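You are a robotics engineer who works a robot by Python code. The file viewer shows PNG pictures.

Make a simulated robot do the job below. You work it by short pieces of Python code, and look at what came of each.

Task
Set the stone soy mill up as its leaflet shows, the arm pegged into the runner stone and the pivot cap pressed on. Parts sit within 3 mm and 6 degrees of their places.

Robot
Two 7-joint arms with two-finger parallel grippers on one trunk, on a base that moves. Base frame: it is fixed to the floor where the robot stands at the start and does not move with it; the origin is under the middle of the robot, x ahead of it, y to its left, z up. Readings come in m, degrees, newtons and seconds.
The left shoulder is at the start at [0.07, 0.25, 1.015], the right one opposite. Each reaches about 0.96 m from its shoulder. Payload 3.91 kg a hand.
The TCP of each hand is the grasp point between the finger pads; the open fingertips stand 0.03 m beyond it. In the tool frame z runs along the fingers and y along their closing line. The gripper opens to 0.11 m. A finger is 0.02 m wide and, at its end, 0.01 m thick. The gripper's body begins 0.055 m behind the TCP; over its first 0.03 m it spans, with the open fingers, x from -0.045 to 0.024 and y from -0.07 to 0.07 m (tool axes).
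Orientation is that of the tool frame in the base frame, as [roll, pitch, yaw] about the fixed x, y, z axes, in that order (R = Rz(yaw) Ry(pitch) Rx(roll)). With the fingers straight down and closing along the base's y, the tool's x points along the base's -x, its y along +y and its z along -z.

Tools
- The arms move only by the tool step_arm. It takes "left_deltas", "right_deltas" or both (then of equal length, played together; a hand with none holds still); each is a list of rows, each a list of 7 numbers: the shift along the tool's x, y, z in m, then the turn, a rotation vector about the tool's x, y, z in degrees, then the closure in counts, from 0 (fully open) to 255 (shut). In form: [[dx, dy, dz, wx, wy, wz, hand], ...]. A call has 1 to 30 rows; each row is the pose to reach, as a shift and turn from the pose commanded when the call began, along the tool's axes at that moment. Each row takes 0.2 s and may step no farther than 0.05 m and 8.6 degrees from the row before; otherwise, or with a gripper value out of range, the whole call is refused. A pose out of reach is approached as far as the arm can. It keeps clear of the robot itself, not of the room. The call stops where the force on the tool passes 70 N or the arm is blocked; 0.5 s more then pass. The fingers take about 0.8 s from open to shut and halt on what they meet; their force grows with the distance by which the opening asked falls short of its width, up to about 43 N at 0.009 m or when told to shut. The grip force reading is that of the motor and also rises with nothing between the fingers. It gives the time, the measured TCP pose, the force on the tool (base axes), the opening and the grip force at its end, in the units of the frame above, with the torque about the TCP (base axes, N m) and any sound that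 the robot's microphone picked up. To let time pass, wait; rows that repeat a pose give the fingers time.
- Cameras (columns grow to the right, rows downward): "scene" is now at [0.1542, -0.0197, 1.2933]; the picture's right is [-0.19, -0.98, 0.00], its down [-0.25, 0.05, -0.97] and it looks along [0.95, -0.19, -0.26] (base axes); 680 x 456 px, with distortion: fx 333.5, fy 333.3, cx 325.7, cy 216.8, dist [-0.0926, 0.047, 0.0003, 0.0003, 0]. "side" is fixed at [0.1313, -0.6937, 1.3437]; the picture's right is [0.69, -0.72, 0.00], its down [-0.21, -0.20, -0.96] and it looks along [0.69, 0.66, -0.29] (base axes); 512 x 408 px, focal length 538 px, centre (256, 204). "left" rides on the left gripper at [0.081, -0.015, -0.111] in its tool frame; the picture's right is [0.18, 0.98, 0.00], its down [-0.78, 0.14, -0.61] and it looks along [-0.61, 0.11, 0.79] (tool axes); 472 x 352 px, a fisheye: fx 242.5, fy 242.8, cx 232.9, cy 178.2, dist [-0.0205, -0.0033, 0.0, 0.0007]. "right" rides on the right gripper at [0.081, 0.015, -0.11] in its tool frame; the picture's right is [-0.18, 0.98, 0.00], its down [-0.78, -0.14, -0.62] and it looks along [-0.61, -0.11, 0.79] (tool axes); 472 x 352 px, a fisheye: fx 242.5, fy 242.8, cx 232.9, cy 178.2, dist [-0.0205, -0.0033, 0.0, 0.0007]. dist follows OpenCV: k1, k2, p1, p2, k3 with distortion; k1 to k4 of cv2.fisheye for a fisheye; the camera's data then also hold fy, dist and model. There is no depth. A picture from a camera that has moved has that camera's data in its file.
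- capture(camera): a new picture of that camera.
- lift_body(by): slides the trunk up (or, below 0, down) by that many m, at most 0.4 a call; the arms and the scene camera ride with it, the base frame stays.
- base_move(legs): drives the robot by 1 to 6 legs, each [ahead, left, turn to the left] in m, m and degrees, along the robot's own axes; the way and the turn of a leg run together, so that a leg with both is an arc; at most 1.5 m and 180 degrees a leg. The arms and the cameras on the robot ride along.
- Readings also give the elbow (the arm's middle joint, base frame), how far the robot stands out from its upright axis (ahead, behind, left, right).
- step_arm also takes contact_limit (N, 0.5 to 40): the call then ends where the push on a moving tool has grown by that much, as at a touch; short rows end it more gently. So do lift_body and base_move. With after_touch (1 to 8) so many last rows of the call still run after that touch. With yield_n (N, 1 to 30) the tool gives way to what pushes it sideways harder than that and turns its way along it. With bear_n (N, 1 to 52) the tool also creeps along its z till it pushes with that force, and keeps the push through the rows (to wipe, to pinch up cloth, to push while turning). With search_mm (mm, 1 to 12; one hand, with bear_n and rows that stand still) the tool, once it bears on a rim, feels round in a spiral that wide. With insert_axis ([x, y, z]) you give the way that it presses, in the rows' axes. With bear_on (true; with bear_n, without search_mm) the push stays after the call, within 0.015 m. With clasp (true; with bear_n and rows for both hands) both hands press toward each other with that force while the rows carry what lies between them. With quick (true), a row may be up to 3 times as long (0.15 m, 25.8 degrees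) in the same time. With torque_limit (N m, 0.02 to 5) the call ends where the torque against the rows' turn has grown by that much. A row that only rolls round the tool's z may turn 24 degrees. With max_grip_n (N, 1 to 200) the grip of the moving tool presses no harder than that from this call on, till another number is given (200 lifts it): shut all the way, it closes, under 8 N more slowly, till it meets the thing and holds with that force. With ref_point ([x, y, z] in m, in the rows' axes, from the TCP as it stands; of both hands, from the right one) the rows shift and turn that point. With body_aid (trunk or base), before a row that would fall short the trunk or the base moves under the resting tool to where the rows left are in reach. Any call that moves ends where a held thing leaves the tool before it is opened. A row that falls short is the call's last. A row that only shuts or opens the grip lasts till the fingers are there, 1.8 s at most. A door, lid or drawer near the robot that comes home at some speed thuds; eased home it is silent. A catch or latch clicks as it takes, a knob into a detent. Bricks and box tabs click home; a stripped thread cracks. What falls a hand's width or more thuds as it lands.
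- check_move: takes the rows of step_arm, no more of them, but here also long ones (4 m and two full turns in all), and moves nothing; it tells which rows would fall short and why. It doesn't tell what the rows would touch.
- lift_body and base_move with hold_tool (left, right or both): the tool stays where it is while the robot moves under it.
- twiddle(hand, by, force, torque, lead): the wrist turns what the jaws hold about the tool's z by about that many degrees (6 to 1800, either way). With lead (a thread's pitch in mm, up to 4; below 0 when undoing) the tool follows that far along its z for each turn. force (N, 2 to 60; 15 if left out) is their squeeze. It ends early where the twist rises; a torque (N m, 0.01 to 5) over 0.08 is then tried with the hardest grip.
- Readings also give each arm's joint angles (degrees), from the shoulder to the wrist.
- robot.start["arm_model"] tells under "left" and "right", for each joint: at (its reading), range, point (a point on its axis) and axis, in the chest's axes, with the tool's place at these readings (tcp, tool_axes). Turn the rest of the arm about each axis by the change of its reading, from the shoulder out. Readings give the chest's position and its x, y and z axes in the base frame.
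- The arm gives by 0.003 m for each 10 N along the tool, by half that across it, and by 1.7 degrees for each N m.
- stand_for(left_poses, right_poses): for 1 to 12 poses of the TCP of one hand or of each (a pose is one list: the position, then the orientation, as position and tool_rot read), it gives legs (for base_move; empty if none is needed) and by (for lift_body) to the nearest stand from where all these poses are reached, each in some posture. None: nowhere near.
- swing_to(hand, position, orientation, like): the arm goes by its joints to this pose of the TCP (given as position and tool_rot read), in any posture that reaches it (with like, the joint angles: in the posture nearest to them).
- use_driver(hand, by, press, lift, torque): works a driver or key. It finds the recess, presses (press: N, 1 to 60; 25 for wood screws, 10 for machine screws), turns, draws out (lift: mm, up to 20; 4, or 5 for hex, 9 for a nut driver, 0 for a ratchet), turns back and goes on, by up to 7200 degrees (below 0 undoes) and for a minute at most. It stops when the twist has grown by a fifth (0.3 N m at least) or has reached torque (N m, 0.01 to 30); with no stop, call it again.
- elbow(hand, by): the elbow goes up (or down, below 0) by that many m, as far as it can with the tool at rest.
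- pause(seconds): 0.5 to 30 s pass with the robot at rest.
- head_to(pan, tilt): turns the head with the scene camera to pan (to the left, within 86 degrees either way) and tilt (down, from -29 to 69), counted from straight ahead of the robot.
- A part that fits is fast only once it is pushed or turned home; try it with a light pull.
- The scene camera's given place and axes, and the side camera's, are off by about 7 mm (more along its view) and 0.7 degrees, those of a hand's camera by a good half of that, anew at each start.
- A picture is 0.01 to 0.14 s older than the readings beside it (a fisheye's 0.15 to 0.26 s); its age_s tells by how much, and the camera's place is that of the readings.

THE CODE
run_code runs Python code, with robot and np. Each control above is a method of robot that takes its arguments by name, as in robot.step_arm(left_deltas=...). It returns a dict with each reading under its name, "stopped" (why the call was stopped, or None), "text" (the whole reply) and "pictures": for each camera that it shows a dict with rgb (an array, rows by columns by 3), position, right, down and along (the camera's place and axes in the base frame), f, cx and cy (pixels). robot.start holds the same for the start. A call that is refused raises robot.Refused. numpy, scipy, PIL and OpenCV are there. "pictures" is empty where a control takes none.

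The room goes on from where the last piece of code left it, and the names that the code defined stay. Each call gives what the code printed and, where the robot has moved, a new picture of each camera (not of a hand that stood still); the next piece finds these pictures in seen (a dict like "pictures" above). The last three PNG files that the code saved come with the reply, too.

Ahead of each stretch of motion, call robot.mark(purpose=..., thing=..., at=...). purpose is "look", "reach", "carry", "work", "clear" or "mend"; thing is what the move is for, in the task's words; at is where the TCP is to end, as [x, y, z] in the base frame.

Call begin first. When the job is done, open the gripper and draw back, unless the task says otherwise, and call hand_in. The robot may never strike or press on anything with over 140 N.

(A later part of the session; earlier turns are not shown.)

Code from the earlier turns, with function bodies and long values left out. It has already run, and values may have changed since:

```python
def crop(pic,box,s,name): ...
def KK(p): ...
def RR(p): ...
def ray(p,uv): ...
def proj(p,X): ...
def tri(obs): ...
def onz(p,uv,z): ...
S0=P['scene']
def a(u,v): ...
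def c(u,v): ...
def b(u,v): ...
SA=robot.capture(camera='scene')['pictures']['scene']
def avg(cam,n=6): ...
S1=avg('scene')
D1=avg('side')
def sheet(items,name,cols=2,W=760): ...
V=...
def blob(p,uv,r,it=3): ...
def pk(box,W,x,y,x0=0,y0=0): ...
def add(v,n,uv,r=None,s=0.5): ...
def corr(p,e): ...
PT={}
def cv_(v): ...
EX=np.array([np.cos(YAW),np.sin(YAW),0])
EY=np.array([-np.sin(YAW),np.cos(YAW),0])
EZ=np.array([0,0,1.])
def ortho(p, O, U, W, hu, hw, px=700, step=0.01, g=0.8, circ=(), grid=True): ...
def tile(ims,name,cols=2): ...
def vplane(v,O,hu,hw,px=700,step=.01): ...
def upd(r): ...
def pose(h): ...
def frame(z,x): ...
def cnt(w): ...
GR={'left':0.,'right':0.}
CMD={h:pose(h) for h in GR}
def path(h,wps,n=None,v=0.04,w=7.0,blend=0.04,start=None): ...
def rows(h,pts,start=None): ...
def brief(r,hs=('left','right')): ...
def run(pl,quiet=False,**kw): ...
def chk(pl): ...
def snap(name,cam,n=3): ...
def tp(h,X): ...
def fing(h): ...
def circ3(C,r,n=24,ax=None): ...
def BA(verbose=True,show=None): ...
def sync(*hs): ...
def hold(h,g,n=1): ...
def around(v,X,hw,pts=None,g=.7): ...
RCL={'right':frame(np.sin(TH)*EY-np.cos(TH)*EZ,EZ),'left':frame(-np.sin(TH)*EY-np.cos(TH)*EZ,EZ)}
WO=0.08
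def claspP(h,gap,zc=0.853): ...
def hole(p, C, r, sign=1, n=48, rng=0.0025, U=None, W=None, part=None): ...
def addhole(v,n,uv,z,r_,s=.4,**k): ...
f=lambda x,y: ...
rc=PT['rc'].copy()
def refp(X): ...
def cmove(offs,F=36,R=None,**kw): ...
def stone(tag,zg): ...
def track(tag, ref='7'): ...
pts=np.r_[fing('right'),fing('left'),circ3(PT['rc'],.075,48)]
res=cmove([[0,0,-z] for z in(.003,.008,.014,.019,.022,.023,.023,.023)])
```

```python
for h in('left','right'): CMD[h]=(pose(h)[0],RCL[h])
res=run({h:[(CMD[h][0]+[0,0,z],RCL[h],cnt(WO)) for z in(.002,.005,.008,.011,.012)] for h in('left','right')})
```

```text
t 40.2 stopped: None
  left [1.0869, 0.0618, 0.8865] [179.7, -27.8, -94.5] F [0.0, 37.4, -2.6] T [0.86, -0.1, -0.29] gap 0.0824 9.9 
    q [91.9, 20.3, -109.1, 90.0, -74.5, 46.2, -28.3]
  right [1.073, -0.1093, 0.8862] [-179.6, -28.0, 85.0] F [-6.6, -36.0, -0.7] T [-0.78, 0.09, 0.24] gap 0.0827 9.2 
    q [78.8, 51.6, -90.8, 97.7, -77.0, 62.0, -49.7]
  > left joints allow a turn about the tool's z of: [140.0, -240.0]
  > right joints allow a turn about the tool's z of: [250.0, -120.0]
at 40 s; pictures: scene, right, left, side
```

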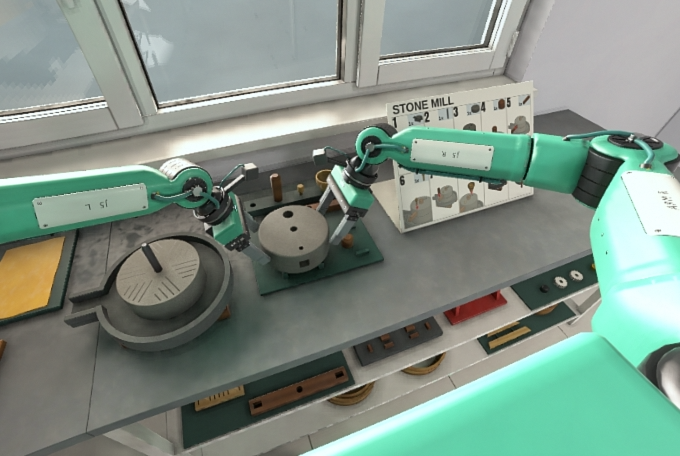

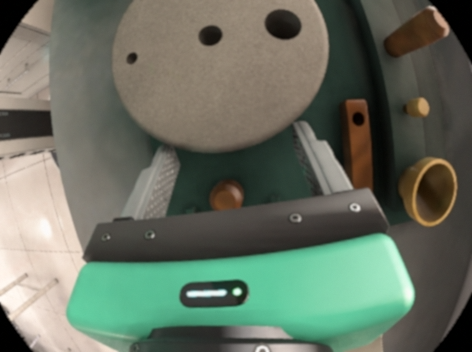

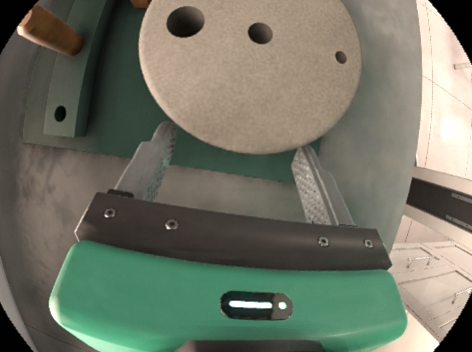

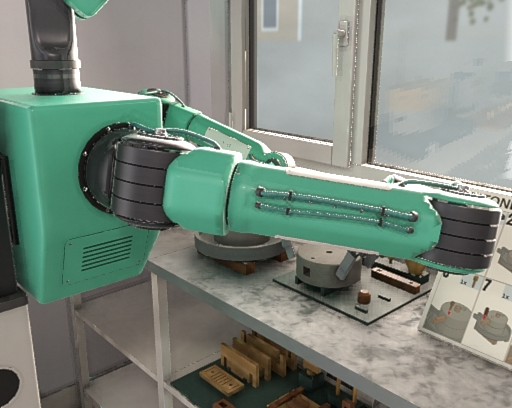

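```python
bh=PT['bh']
pts=np.r_[circ3(np.r_[bh[:2],0.872],.12,60)]
sheet([(V['D1'][0],(185,195,305,280),proj(cv_('D1'),pts),.7),(V['S1'][0],(80,220,245,360),proj(cv_('S1'),pts),.7),(V['R5'][0],(110,0,350,200),proj(cv_('R5'),pts),.7),(V['L2'][0],(150,0,340,130),proj(cv_('L2'),pts),.7)],'a.png')
def frames(th):
    th=np.radians(th); return {'right':frame(np.sin(th)*EY-np.cos(th)*EZ,EZ),'left':frame(-np.sin(th)*EY-np.cos(th)*EZ,EZ)}
RC2=frames(20)
def tipP(h,ey,z,RC=None,C=None):
    RC=RC or RC2; s=1 if h=='left' else -1; C=rc if C is None else C
    return np.r_[C[:2],z]+s*EY*ey-RC[h]@np.array([0.01,0,0.03])
for h in('left','right'): CMD[h]=(pose(h)[0],RCL[h])
plan={h:path(h,[(tipP(h,.069,.85),RC2[h],cnt(WO)),(tipP(h,.069,.826),None,None),(tipP(h,.055,.817),None,None)],n=8,blend=0) for h in('left','right')}
chk(plan)
p,R=pose('left')
bx=[[x,y,z] for x in(-.045,.024) for y in(-.07,.07) for z in(-.055,-.085)]
snap('S10','scene')
sheet([(V['S10'][0],(170,150,290,280),proj(cv_('S10'),tp('left',bx)),.7),(V['S10'][0],(300,140,420,270),proj(cv_('S10'),tp('right',bx)),.7)],'b.png')
```

```text
every row is in reach
at 40 s; pictures: scene, side, a.png, b.png
```

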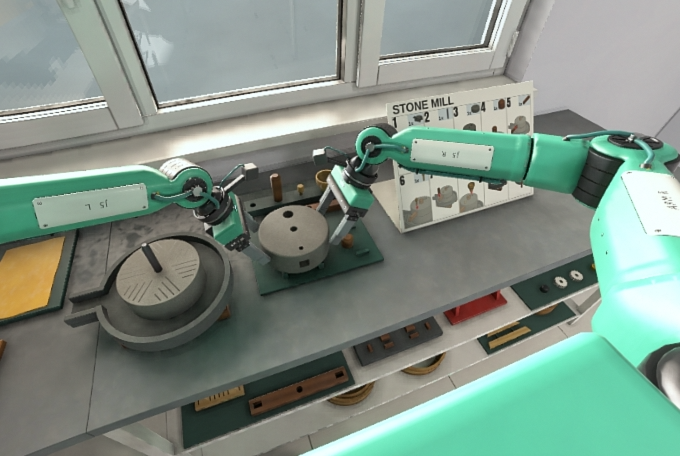

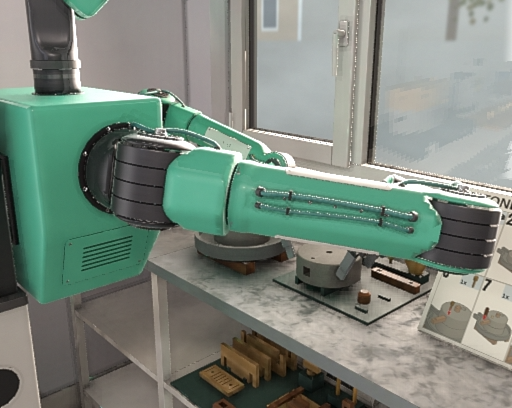

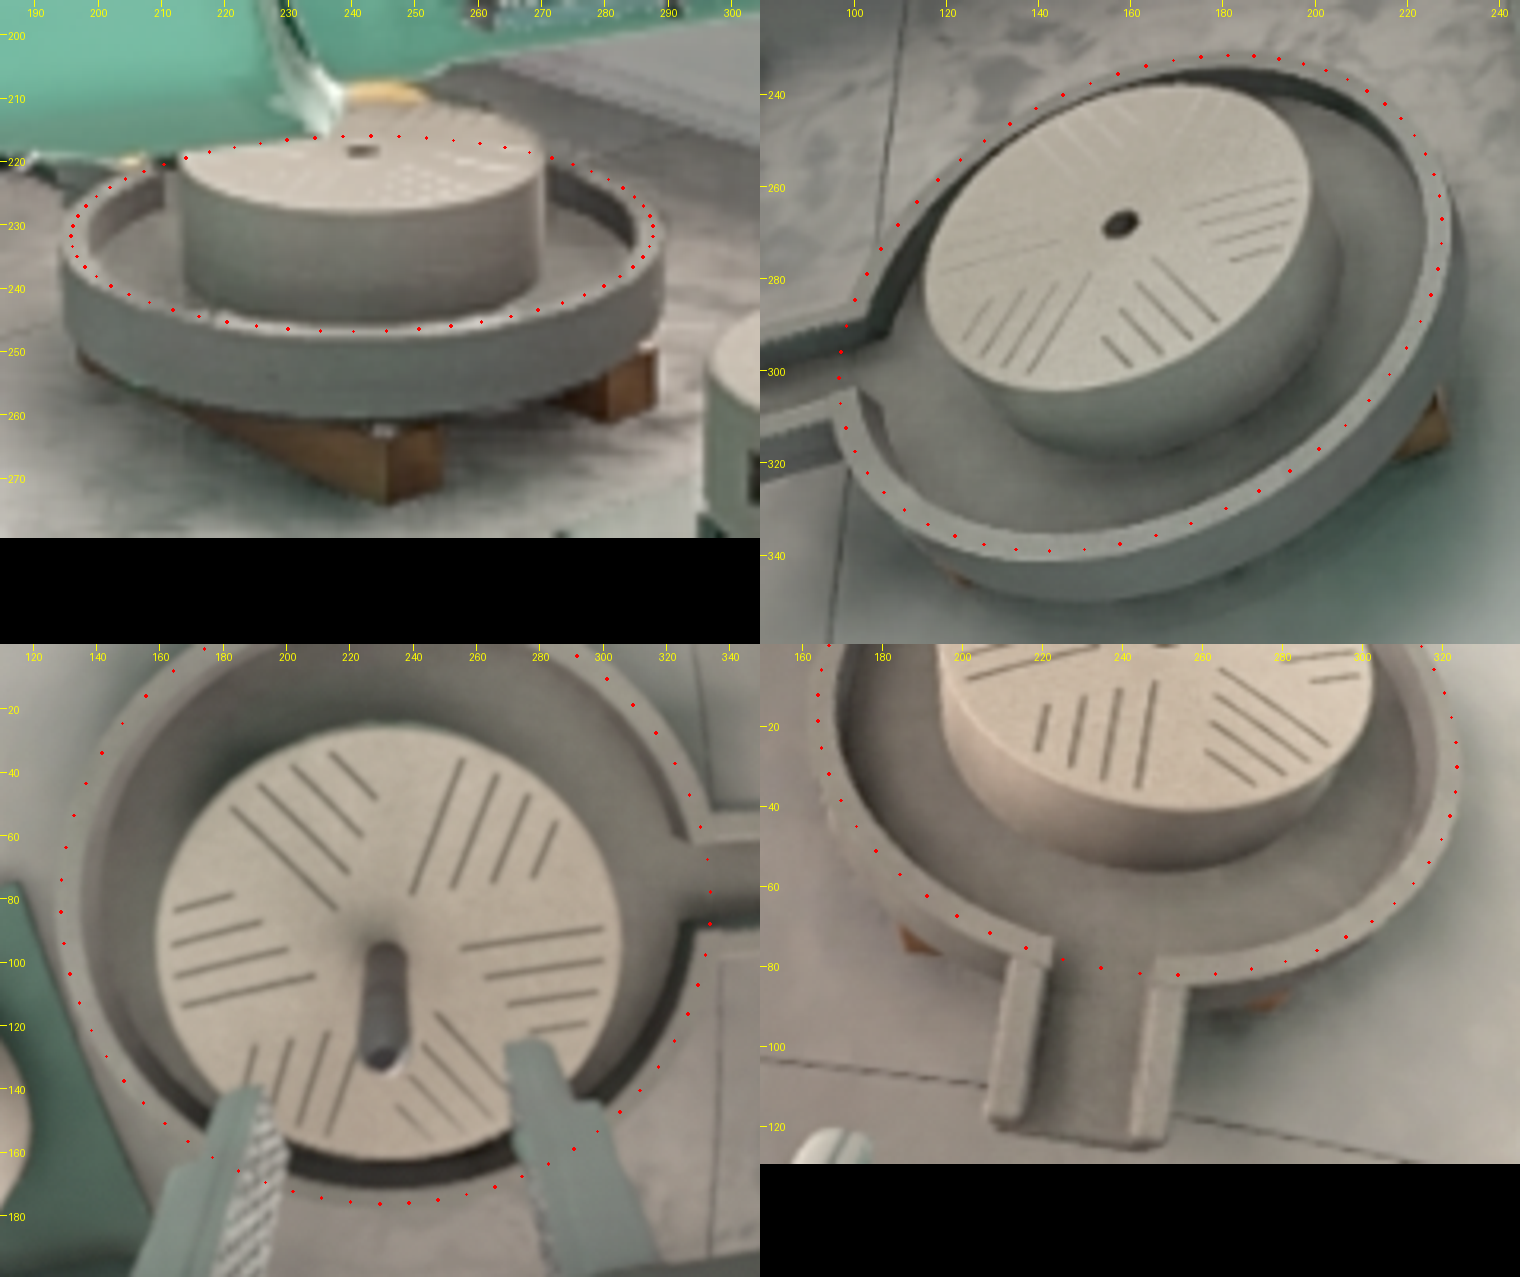

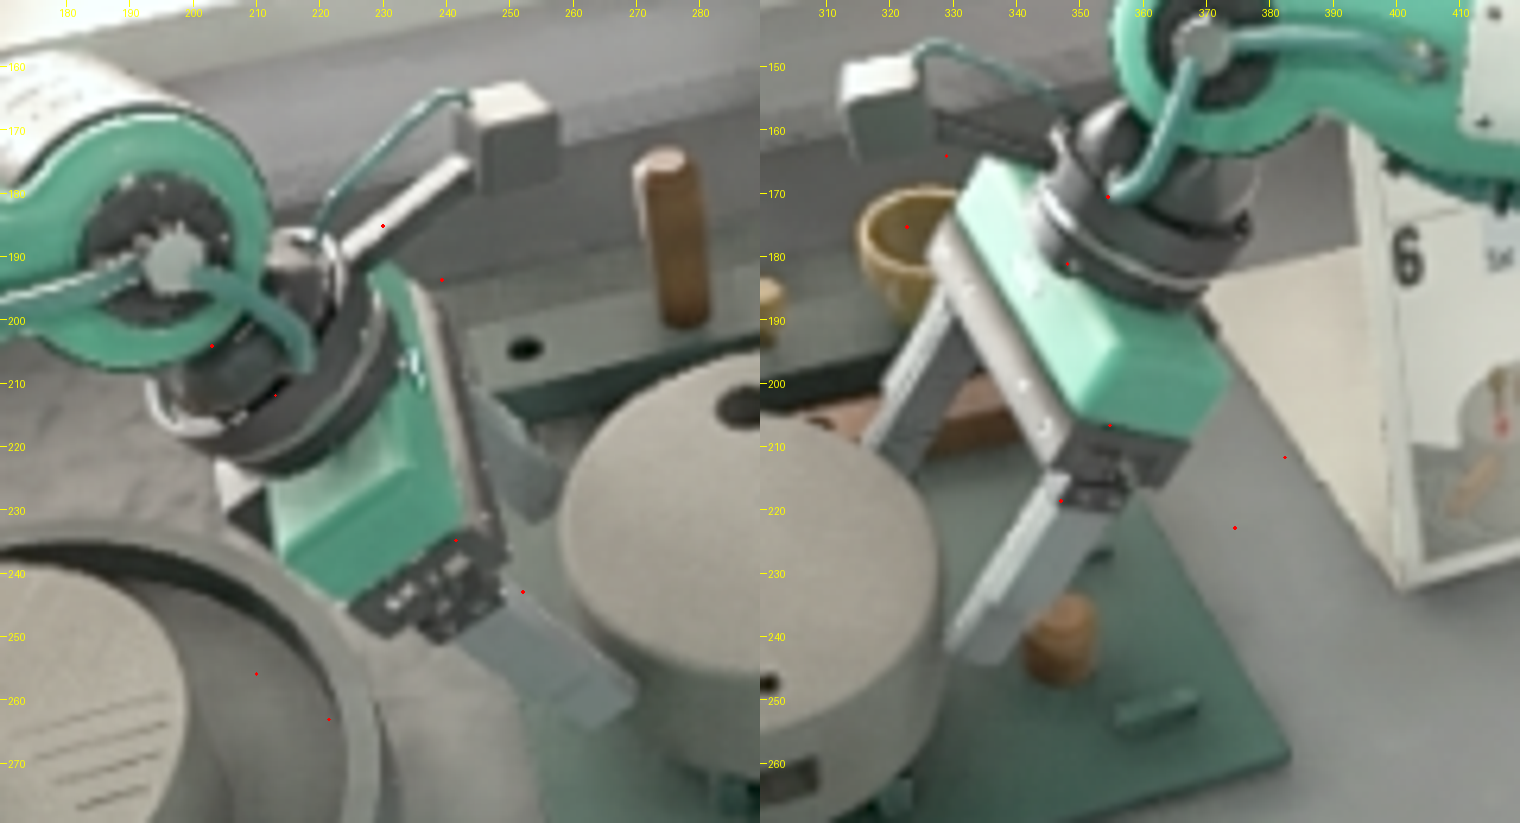

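```python
SG={'left':1,'right':-1}
robot.mark(purpose="mend",thing="runner stone",at=tipP('right',.06,.816).tolist())
for h in SG: CMD[h]=(pose(h)[0],RCL[h])
res=run({h:[(CMD[h][0]+SG[h]*EY*d,RCL[h],cnt(WO)) for d in(.005,.011,.014)] for h in SG})
sync('left','right')
def tips():
    for h in('left','right'):
        p,R=pose(h); c_=p+R@[.01,0,.03]-rc; print(h,'tip mid rel. stone EX,EY,z',round(c_@EX,4),round(c_@EY,4),round(c_[2]+rc[2],4))
tips()
plan={h:path(h,[(tipP(h,.068,.845),RC2[h],cnt(WO)),(tipP(h,.067,.824),None,None),(tipP(h,.063,.816),None,None)],n=9,blend=0.004) for h in SG}
res=run(plan,contact_limit=8); tips()
```

```text
t 41.0 stopped: None
  left [1.0868, 0.0631, 0.8875] [180.0, -29.5, -94.4] F [2.7, 3.4, -0.3] T [0.08, -0.04, 0.25] gap 0.0806 1.0 
    q [91.5, 21.4, -108.6, 91.0, -74.8, 44.8, -28.5]
  right [1.0728, -0.1102, 0.8882] [180.0, -29.5, 85.3] F [0.0, -1.8, 1.2] T [-0.03, -0.03, 0.0] gap 0.0805 0.4 
    q [78.2, 52.3, -90.1, 97.9, -76.0, 61.1, -51.0]
  > left joints allow a turn about the tool's z of: [140.0, -240.0]
  > right joints allow a turn about the tool's z of: [230.0, -120.0]
left tip mid rel. stone EX,EY,z -0.0 0.0637 0.8663
right tip mid rel. stone EX,EY,z 0.0001 -0.0632 0.867
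t 43.7 stopped: None
  left [1.0843, 0.056, 0.8402] [-179.8, -20.3, -95.0] F [0.9, 0.4, -0.1] T [0.0, -0.01, 0.01] gap 0.0802 0.2 
    q [90.9, 15.3, -113.2, 86.6, -78.9, 48.0, -24.6]
  right [1.0732, -0.1052, 0.84] [-179.8, -20.6, 85.1] F [-0.6, 0.1, 0.0] T [-0.03, -0.01, -0.01] gap 0.0803 0.0 
    q [77.7, 48.0, -94.4, 96.3, -85.1, 62.4, -45.1]
  > left joints allow a turn about the tool's z of: [140.0, -220.0]
  > right joints allow a turn about the tool's z of: [220.0, -120.0]
left tip mid rel. stone EX,EY,z -0.0021 0.0601 0.8155
right tip mid rel. stone EX,EY,z 0.0 -0.0618 0.8154
at 44 s; pictures: scene, right, left, side
```

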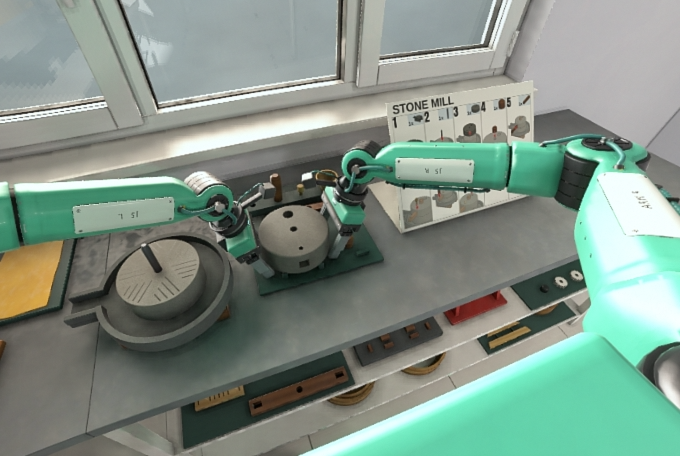

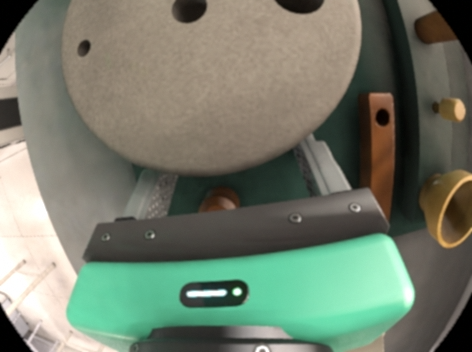

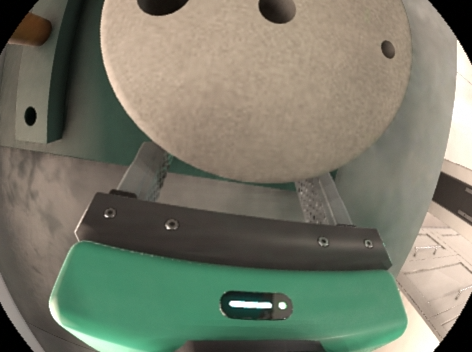

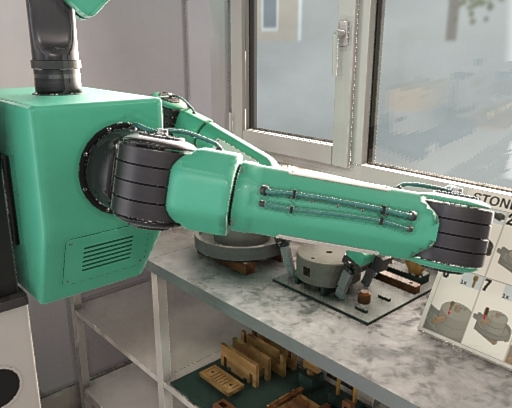

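```python
RCL=RC2
for h in SG: CMD[h]=(pose(h)[0],RCL[h])
res=run({'left':[(CMD['left'][0]+0.002*EX,RCL['left'],cnt(WO))]*5,'right':hold('right',cnt(WO),5)},bear_n=25,clasp=True,ref_point=refp(np.r_[rc[:2],0.835])); tips()
def stoneview(tag,guess):
    snap('S'+tag,'scene');snap('D'+tag,'side');snap('R'+tag,'right');snap('L'+tag,'left')
    pts=np.r_[circ3(guess,.075,48),circ3(guess-[0,0,.0555],.075,48),[guess,guess+.046*EX,guess-.055*EX]]
    sheet([around('S'+tag,guess-[0,0,.03],65,pts),around('D'+tag,guess-[0,0,.03],50,pts),(V['R'+tag][0],(50,0,400,200),proj(cv_('R'+tag),pts),.8),(V['L'+tag][0],(70,0,420,200),proj(cv_('L'+tag),pts),.8)],'a.png')
robot.mark(purpose="carry",thing="runner stone",at=(pose('right')[0]+[PT['bh'][0]-rc[0],PT['bh'][1]-rc[1],0.09]).tolist())
res=cmove([[0,0,z] for z in(.002,.005,.008,.011,.012,.012)],F=25); tips()
stoneview('11',rc+[0,0,.006])
```

```text
t 44.9 stopped: None
  left [1.0876, 0.054, 0.8416] [179.6, -19.5, -95.2] F [-3.2, 27.3, 2.3] T [0.33, 0.1, -0.23] gap 0.0814 4.3 
    q [90.7, 14.4, -112.9, 85.1, -78.0, 49.5, -25.7]
  right [1.0724, -0.1015, 0.8405] [-179.6, -19.6, 85.1] F [-3.8, -23.8, 1.4] T [-0.27, 0.02, 0.21] gap 0.0807 1.9 
    q [77.9, 47.3, -94.6, 96.1, -85.8, 62.9, -44.1]
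  > left joints allow a turn about the tool's z of: [140.0, -220.0]
  > right joints allow a turn about the tool's z of: [220.0, -120.0]
left tip mid rel. stone EX,EY,z 0.001 0.0587 0.8167
right tip mid rel. stone EX,EY,z -0.0012 -0.0586 0.8156
t 46.2 stopped: None
  left [1.0878, 0.0527, 0.8451] [179.5, -18.9, -95.3] F [0.1, 23.9, -11.8] T [0.46, 0.0, -0.37] gap 0.0815 4.5 
    q [91.4, 14.4, -112.8, 85.6, -78.1, 50.2, -25.2]
  right [1.0735, -0.1028, 0.8465] [-179.5, -18.9, 85.0] F [-0.5, -24.1, -11.5] T [-0.53, -0.01, 0.14] gap 0.0807 2.3 
    q [78.7, 47.5, -94.5, 97.1, -86.3, 63.9, -43.0]
  > left joints allow a turn about the tool's z of: [140.0, -230.0]
  > right joints allow a turn about the tool's z of: [210.0, -120.0]
left tip mid rel. stone EX,EY,z 0.0012 0.0577 0.82
right tip mid rel. stone EX,EY,z 0.0 -0.0601 0.8214
at 46 s; pictures: scene, right, left, side, a.png
```

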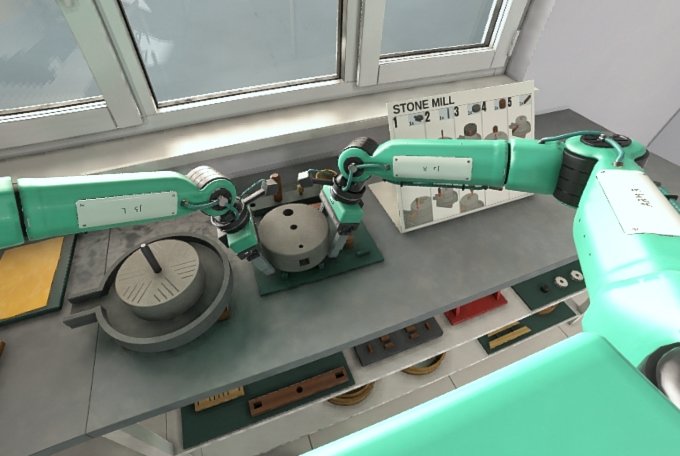

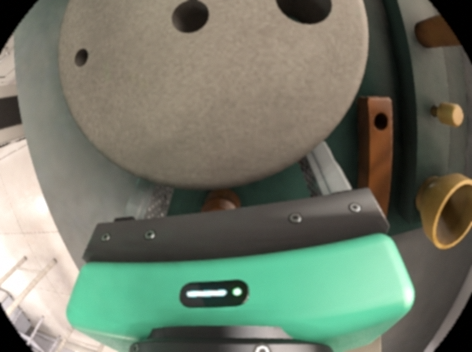

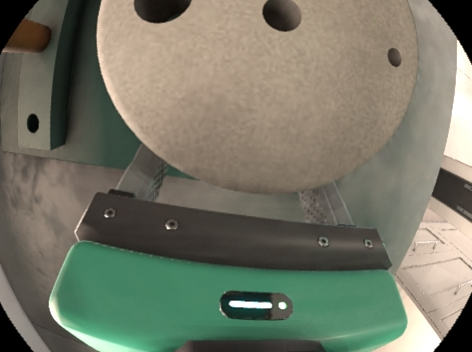

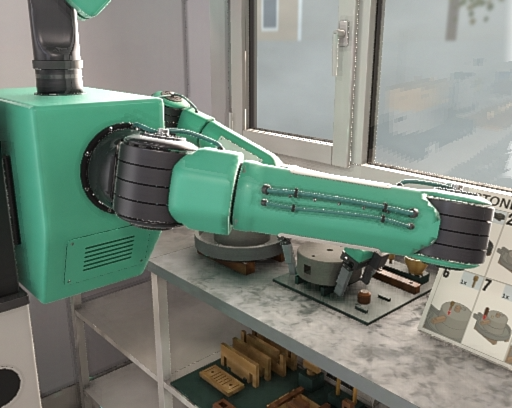

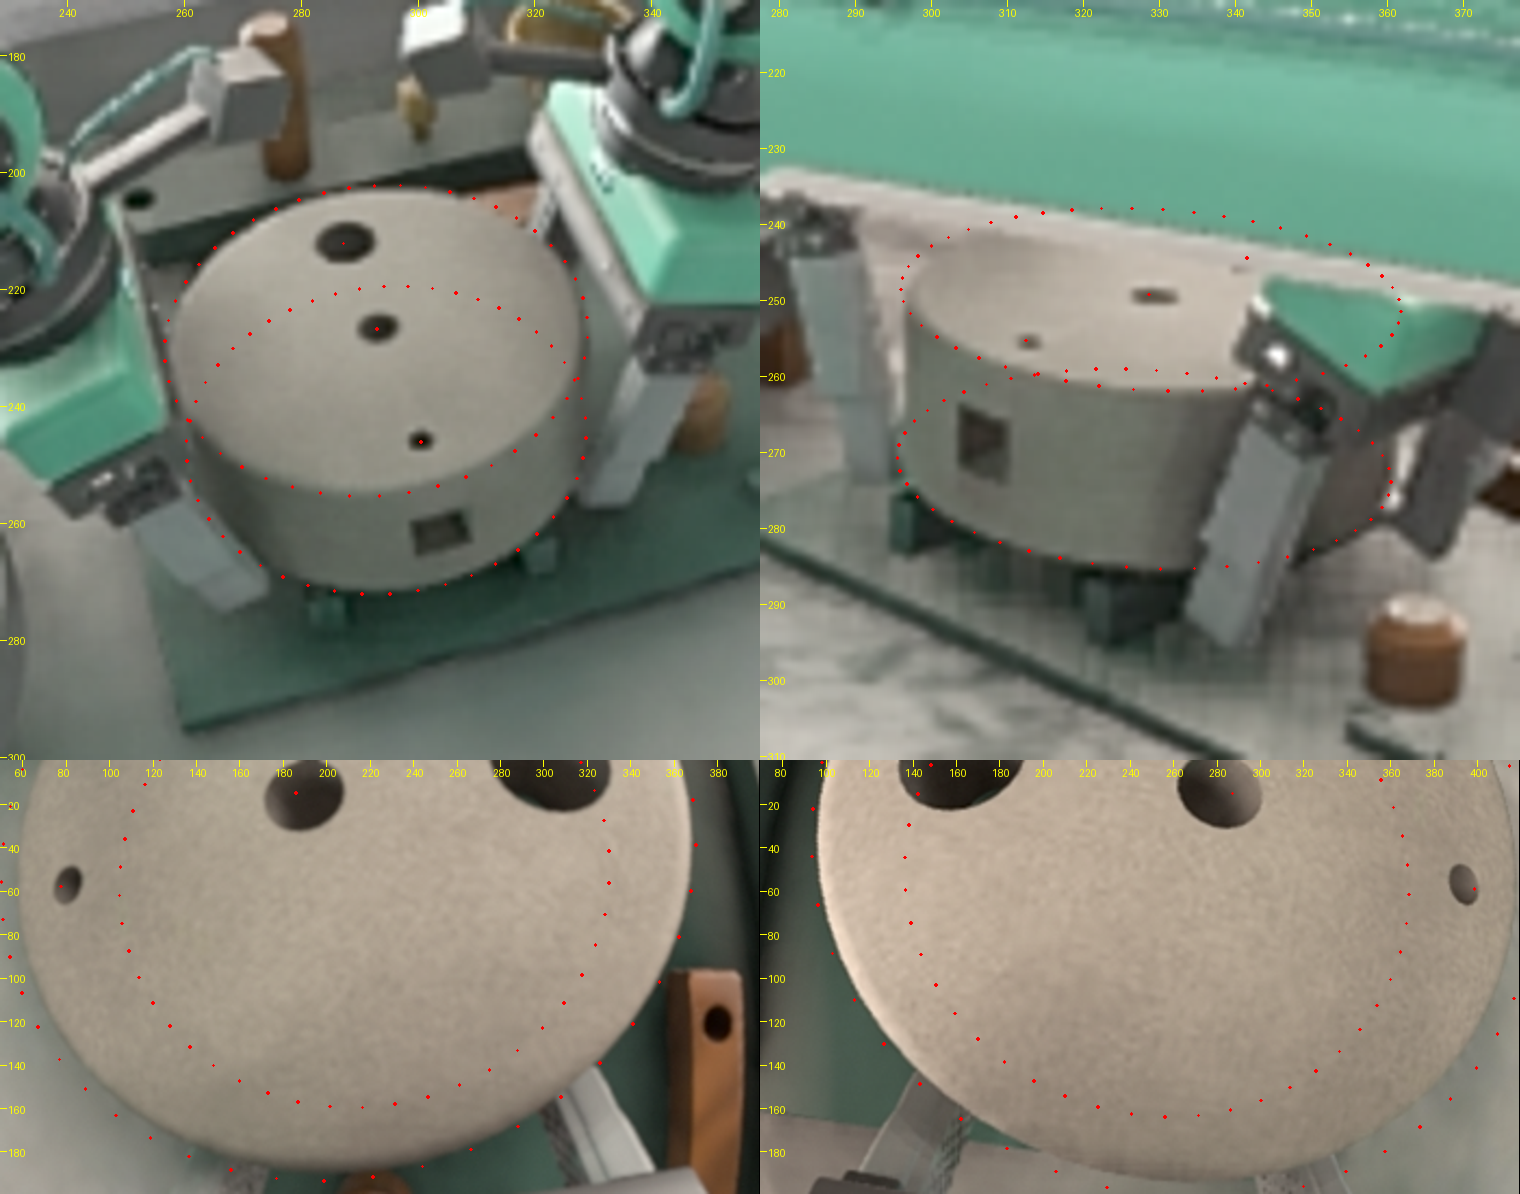

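```python
HUV={'R':{},'L':{}}
f=lambda x,y:pk((50,0,400,200),760,x,y,0,760); HUV['R']={'rc':f(304,793),'rp':f(68,885),'rf':f(553,775)}
f=lambda x,y:pk((70,0,420,200),760,x,y,760,760); HUV['L']={'rc':f(1220,791),'rp':f(1463,884),'rf':f(958,772)}
HUV={k:{n:np.array(u) for n,u in d.items()} for k,d in HUV.items()}
o11=track('11')
tgt=np.r_[(PT['bh'][:2]+PT['ptop'][:2])/2,0]; D=tgt-o11['rc']; D[2]=0
lift=0.9753+0.0555+0.016-o11['rc'][2]; print(D,lift)
GR['tmp']=0
offs=[p for p,R,g in path('tmp',[([0,0,.10],None,None),(D*.33+[0,0,lift],None,None),(D+[0,0,lift],None,None),(D+[0,0,lift-.007],None,None)],n=22,blend=.025,start=(np.zeros(3),np.eye(3)))]
del GR['tmp']
for h in SG: CMD[h]=(pose(h)[0],RCL[h])
ck=robot.check_move(**{h+'_deltas':rows(h,[(CMD[h][0]+o,RCL[h],cnt(WO)) for o in offs]) for h in SG})['text']; print(ck)
if ck.startswith('every row'):
    res=cmove(offs,F=32)
    o12=track('12'); print('stone - pin',o12['rc']-PT['ptop'])
    stoneview('12',o12['rc'])
```

```text
rc R px shift [-0.   0.8] 0.04;   rc L px shift [ 0.6 -0.6] 0.05;[ 1.0813 -0.0245  0.8858] [0.0003, 0.0003]
   rp R px shift [-0.1  0.2] 0.06;   rp L px shift [1.  0.3] 0.05;[ 1.0266 -0.0197  0.8857] [0.0003, 0.0003]
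   rf R px shift [-0.4 -7.9] 0.05;   rf L px shift [ 1.4 -8.6] 0.05;[ 1.1269 -0.0284  0.886 ] [0.0001, 0.0001]
yaw -4.95 pitch 0.18
[-0.0171  0.2686  0.    ] 0.16097290645725804
every row is in reach
t 51.1 stopped: None
  left [1.0696, 0.2956, 1.0055] [179.9, -23.4, -94.6] F [1.0, 9.6, 1.2] T [-1.57, 0.15, 0.13] gap 0.0802 0.0 
    q [101.9, 52.1, -102.9, 107.4, -69.5, 66.0, -39.9]
  right [1.0607, 0.1991, 1.0088] [-179.9, -22.8, 84.9] F [-1.0, -10.4, 0.1] T [1.52, -0.16, -0.07] gap 0.0803 0.0 
    q [89.9, 15.4, -87.0, 93.6, -85.4, 70.6, -11.9]
  > left joints allow a turn about the tool's z of: [130.0, -230.0]
  > right joints allow a turn about the tool's z of: [230.0, -160.0]
   rc R px shift [ 2.5 -3.1] 0.88;   rc L px shift [ -2.  -26.1] 0.92;[1.0772 0.245  1.1112] [0.0017, 0.0017]
   rp R px shift [2.2 9.3] 0.83;   rp L px shift [-12.6   0.8] 0.97;[1.0538 0.2473 1.1035] [0.0034, 0.0034]
   rf R px shift [  1.2 -16.5] 0.7;   rf L px shift [ -7.1 -18.2] 1.28;[1.0931 0.2458 1.1125] [0.0005, 0.0005]
yaw -2.12 pitch 12.9
stone - pin [0.0133 0.0009 0.1359]
at 51 s; pictures: scene, right, left, side, a.png
```

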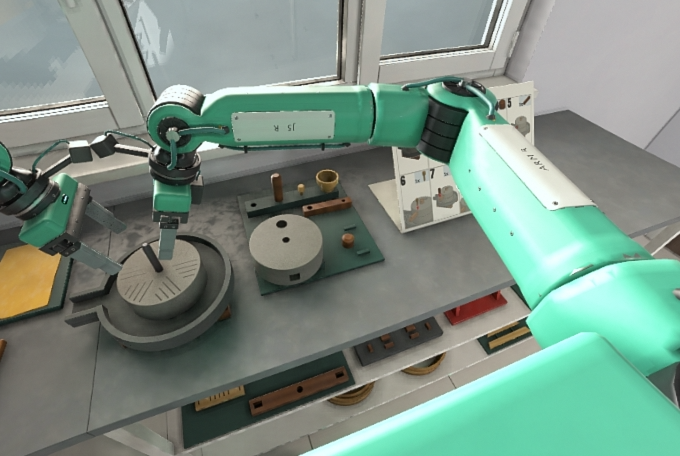

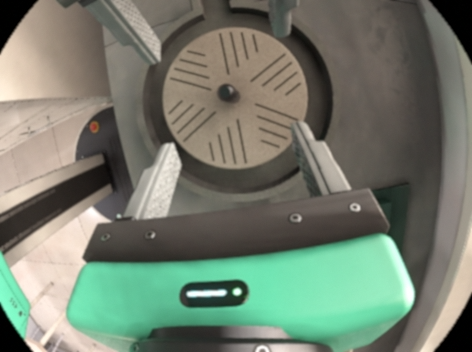

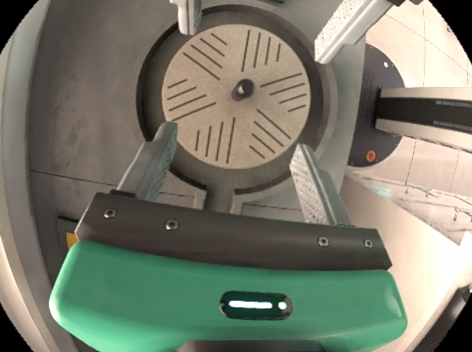

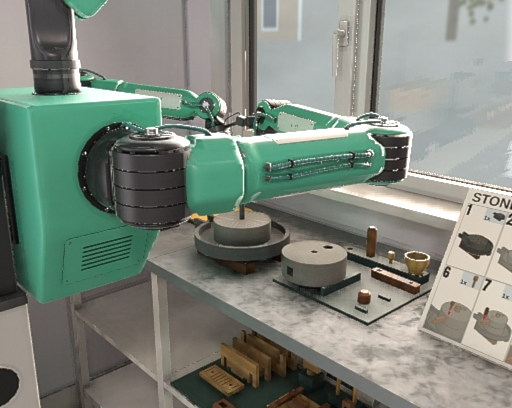

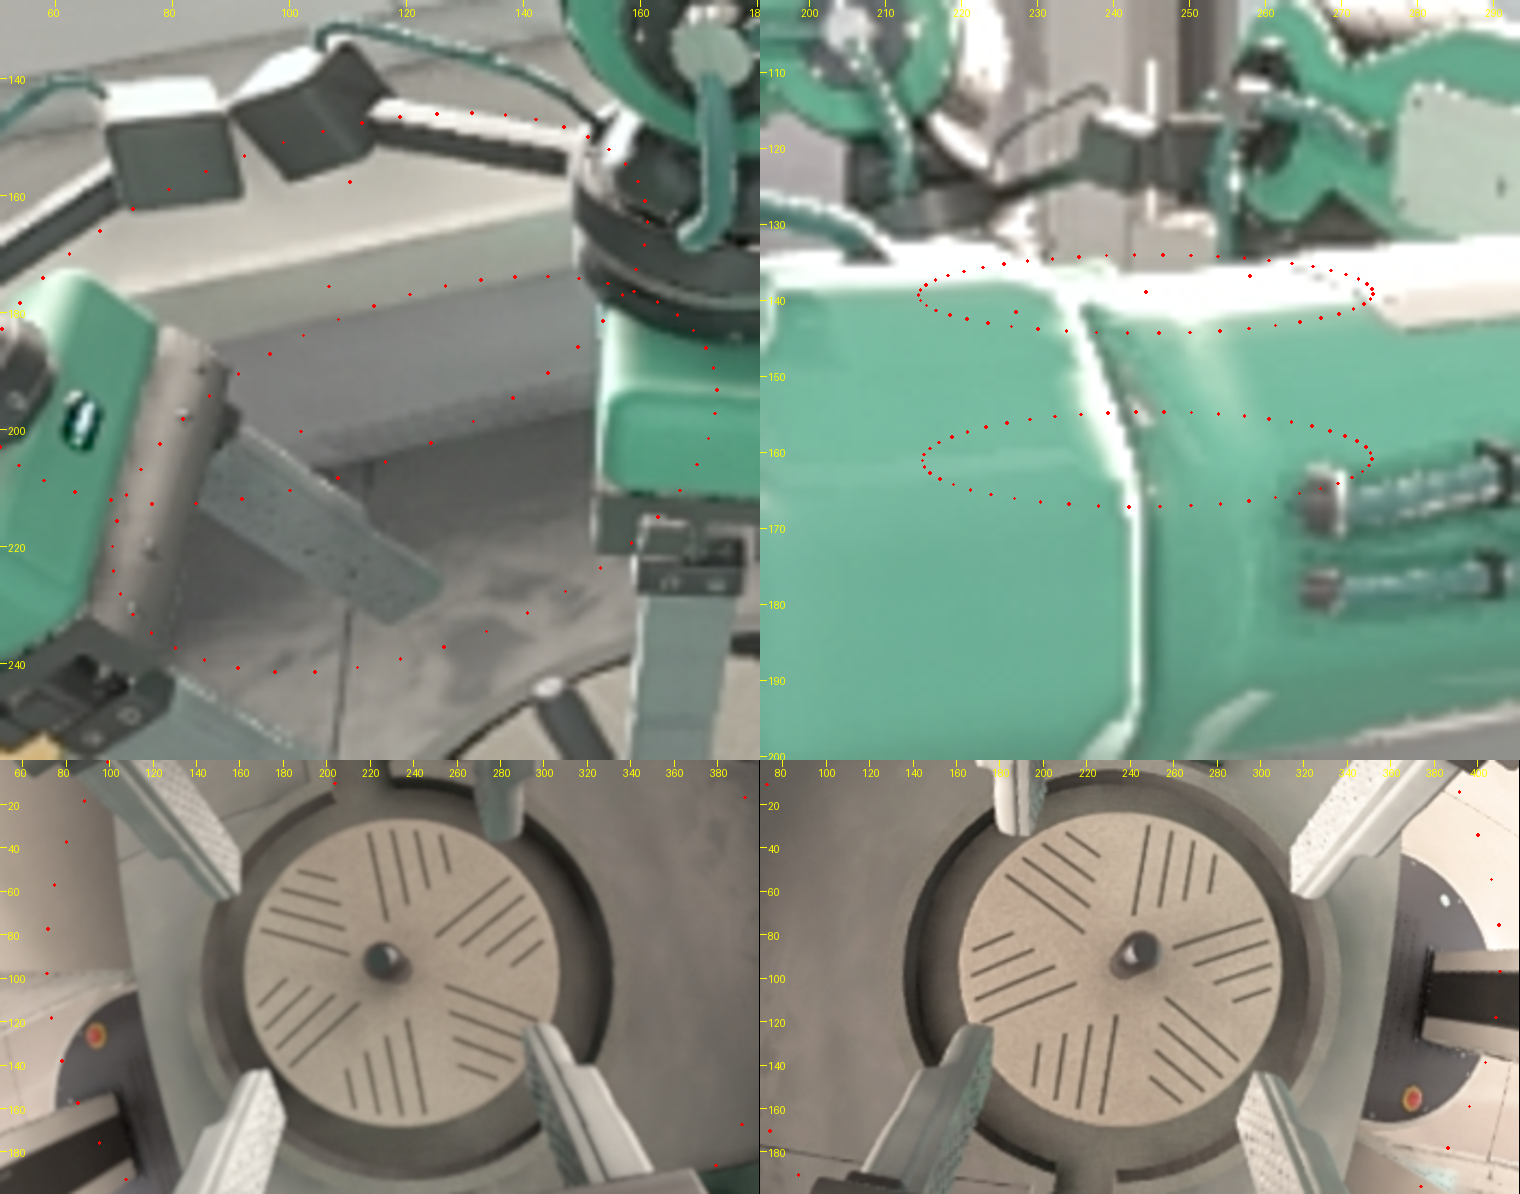

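```python
print(res['text'])
robot.mark(purpose="mend",thing="runner stone",at=(pose('right')[0]-0.035*EY).tolist())
for h in SG: CMD[h]=(pose(h)[0],RCL[h])
res=run({h:[(CMD[h][0]+SG[h]*EY*d,RCL[h],cnt(WO)) for d in(.01,.025,.037,.04)] for h in SG})
sync('left','right')
snap('S13','scene');snap('D13','side');snap('R13','right');snap('L13','left')
sheet([(V['S13'][0],(225,165,395,305),None,.7),(V['D13'][0],(255,205,445,335),None,.7)],'a.png',cols=1,W=1100)
```

```text
time: 51.1
left_position: [1.0696, 0.2956, 1.0055]
left_tool_rot: [179.9, -23.4, -94.6]
left_force: [1.0, 9.6, 1.2]
left_wrist_torque: [-1.57, 0.15, 0.13]
left_finger_gap: 0.0802
left_gripper_force: 0.0
left_joint angles: [101.9, 52.1, -102.9, 107.4, -69.5, 66.0, -39.9]
left_elbow: [0.8588, 0.6743, 1.2152]
right_position: [1.0607, 0.1991, 1.0088]
right_tool_rot: [-179.9, -22.8, 84.9]
right_force: [-1.0, -10.4, 0.1]
right_wrist_torque: [1.52, -0.16, -0.07]
right_finger_gap: 0.0803
right_gripper_force: 0.0
right_joint angles: [89.9, 15.4, -87.0, 93.6, -85.4, 70.6, -11.9]
right_elbow: [0.9247, -0.2249, 1.1666]
left joints allow a turn about the tool's z of: [130.0, -230.0]
right joints allow a turn about the tool's z of: [230.0, -160.0]
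trunk travel left (down, up): [-0.603, 0.337]
robot x, y, heading: [0.4967, 0.1457, -4.4]
stands out: [0.62, 0.29, 0.633, 0.399]
chest position: [0.4984, 0.1475, 1.1666]
chest axes: [[0.997, -0.0773, -0.0045], [0.0773, 0.997, -0.0011], [0.0045, 0.0007, 1.0]]
head pan, tilt: [-20.1, 45.0]
t 53.0 stopped: None
  left [1.0726, 0.3311, 1.0026] [179.9, -20.7, -95.0] F [0.0, -0.4, 0.6] T [-0.01, -0.03, -0.05] gap 0.0802 0.1 
    q [102.3, 55.1, -103.2, 106.9, -70.5, 69.4, -43.0]
  right [1.0559, 0.1595, 1.0071] [-179.8, -20.3, 85.3] F [0.5, -0.2, 0.0] T [-0.01, -0.01, 0.0] gap 0.0803 0.2 
    q [90.4, 19.8, -87.3, 96.9, -84.8, 72.8, -13.2]
  > left joints allow a turn about the tool's z of: [130.0, -230.0]
  > right joints allow a turn about the tool's z of: [230.0, -150.0]
at 53 s; pictures: scene, right, left, side, a.png
```

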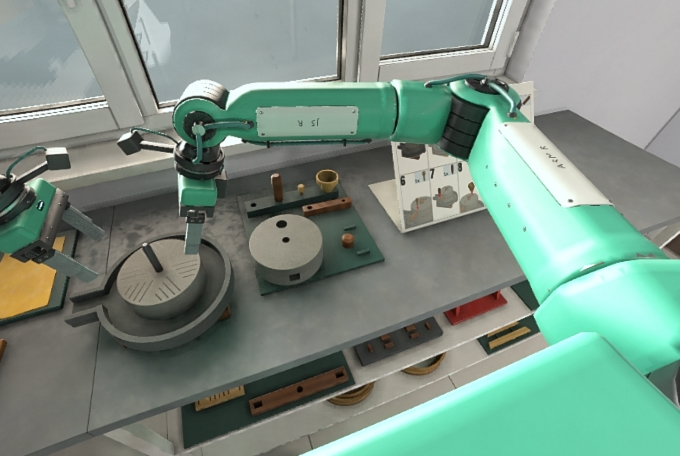

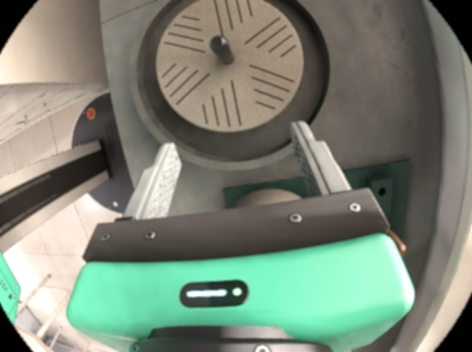

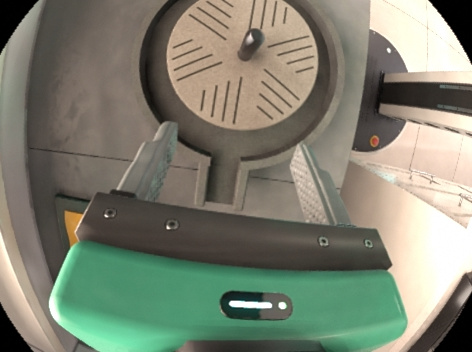

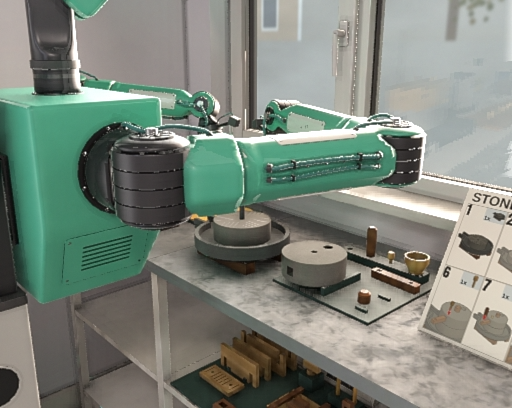

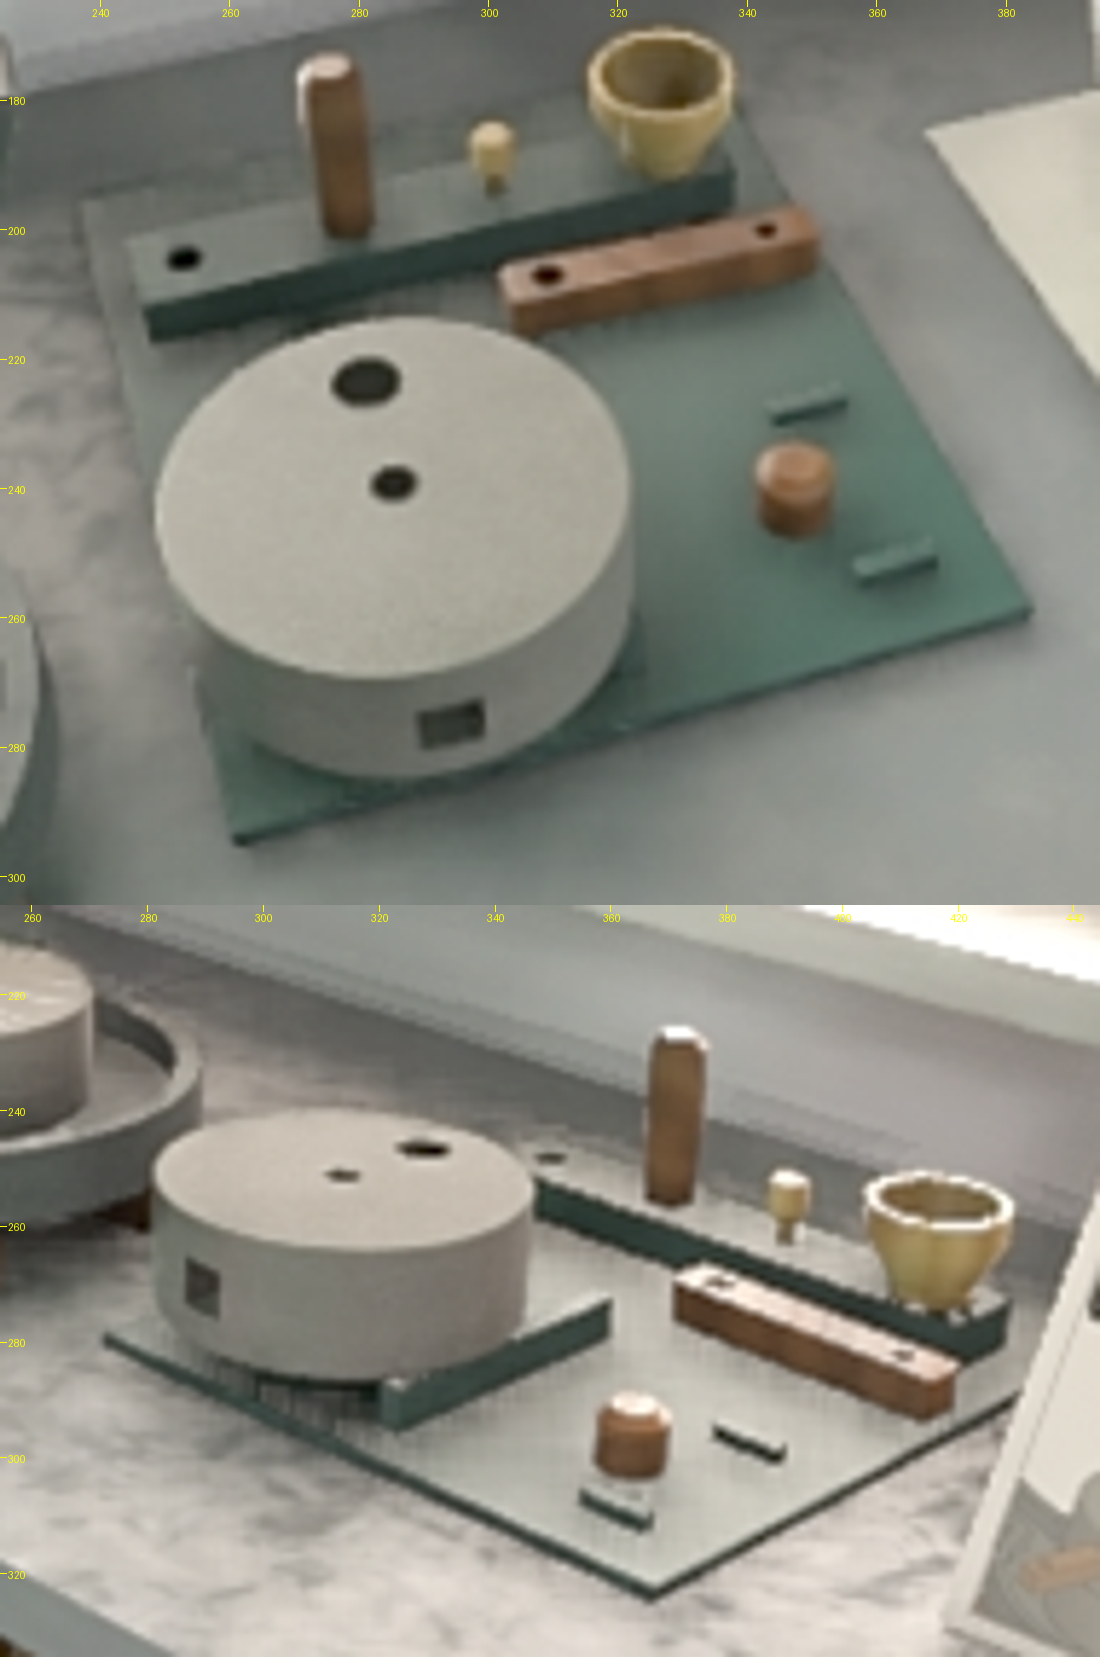

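```python
f=lambda x,y:pk((225,165,395,305),1100,x,y); g_=lambda x,y:pk((255,205,445,335),1100,x,y,0,905)
add('S13','rc2',f(393,483),5);add('S13','rf2',f(366,381),7);add('S13','sock2',f(452,724))
add('D13','rc2',g_(342,1175),4);add('D13','rf2',g_(423,1149),5.5);add('D13','sock2',g_(202,1289))
add('S13','as',f(765,230),2.5);add('S13','ab',f(548,274),3.2);add('S13','rack',f(183,258),4.5);add('S13','t1',f(1032,604));add('S13','t2',f(233,838));add('S13','han',f(326,66))
BA(show=['rc2','rf2','sock2','as','ab','t1','t2','han'])
def TB(X): d=np.array(X)-rc; return np.round([d@EX,d@EY,X[2]],4)
for n in('rc2','rf2','sock2'): print(n,TB(PT[n]))
d=PT['rf2']-PT['sock2']; print('yaw',np.degrees(np.arctan2(d[1],d[0])))
O=np.r_[rc[:2],0.825]
tile([ortho(cv_(v),O,-EY,EX,.12,.12,600,g=.55) for v in ['S1','SA','D13','D1']],'a.png')
tile([ortho(cv_(v),PT['rc2'],-EY,EX,.1,.1,600,circ=[(0,0,.075)]) for v in ['S13','D13']],'b.png')
# gripper body outline on its x=+0.024 face, from the right hand's own camera
p,R=pose('right'); q=cv_('R13')
Xs=lambda y,z:p+R@np.array([.024,y,z])
im=ortho(q,Xs(0,-.07),R[:,1],R[:,2],.1,.06,1200,g=.6); im.save('c.png')
```

```text
ab [ 1.1813 -0.0977  0.8252] [0.5 0.5 1. ]
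as [ 1.171  -0.1863  0.825 ] [0.5 0.6 1. ]
han [ 1.2393 -0.0373  0.9049] [0.8 0.6 1.1]
rc2 [1.0585 0.0027 0.8802] [0.9 0.6 1.1]
rf2 [ 1.1036 -0.0036  0.8809] [1.  0.6 1.1]
sock2 [0.9845 0.013  0.8524] [1.4 1.  1.6]
t1 [ 0.9809 -0.1951  0.8039] [0.9 0.7 1.3]
t2 [1.0038 0.0826 0.804 ] [0.9 0.7 1.7]
scene [-1.2  5.4 -7.4] [-0.04 -0.09 -0.28]
side [ 1.6  2.2 -8.1] [-0.06  0.1   0.12]
left [-3.  -2.3  1.1] [-0.47 -0.14 -0.46]
right [ 2.3  1.  -3.4] [-0.02 -0.61  0.38]
cost 66.83144670479852 456 {'S0': {'rp': [-0.2, -1.6]}, 'RA': {'t1': [0.2, 1.1]}, 'R2': {'k0': [0.6, 1.6], 'k1': [-0.9, 1.2]}, 'R6': {'fun': [1.0, 0.5]}}
rc2 [-0.0234  0.0247  0.8802]
rf2 [0.0221 0.0221 0.8809]
sock2 [-0.098   0.0288  0.8524]
yaw -7.912701693578341
at 53 s; pictures: a.png, b.png, c.png
```

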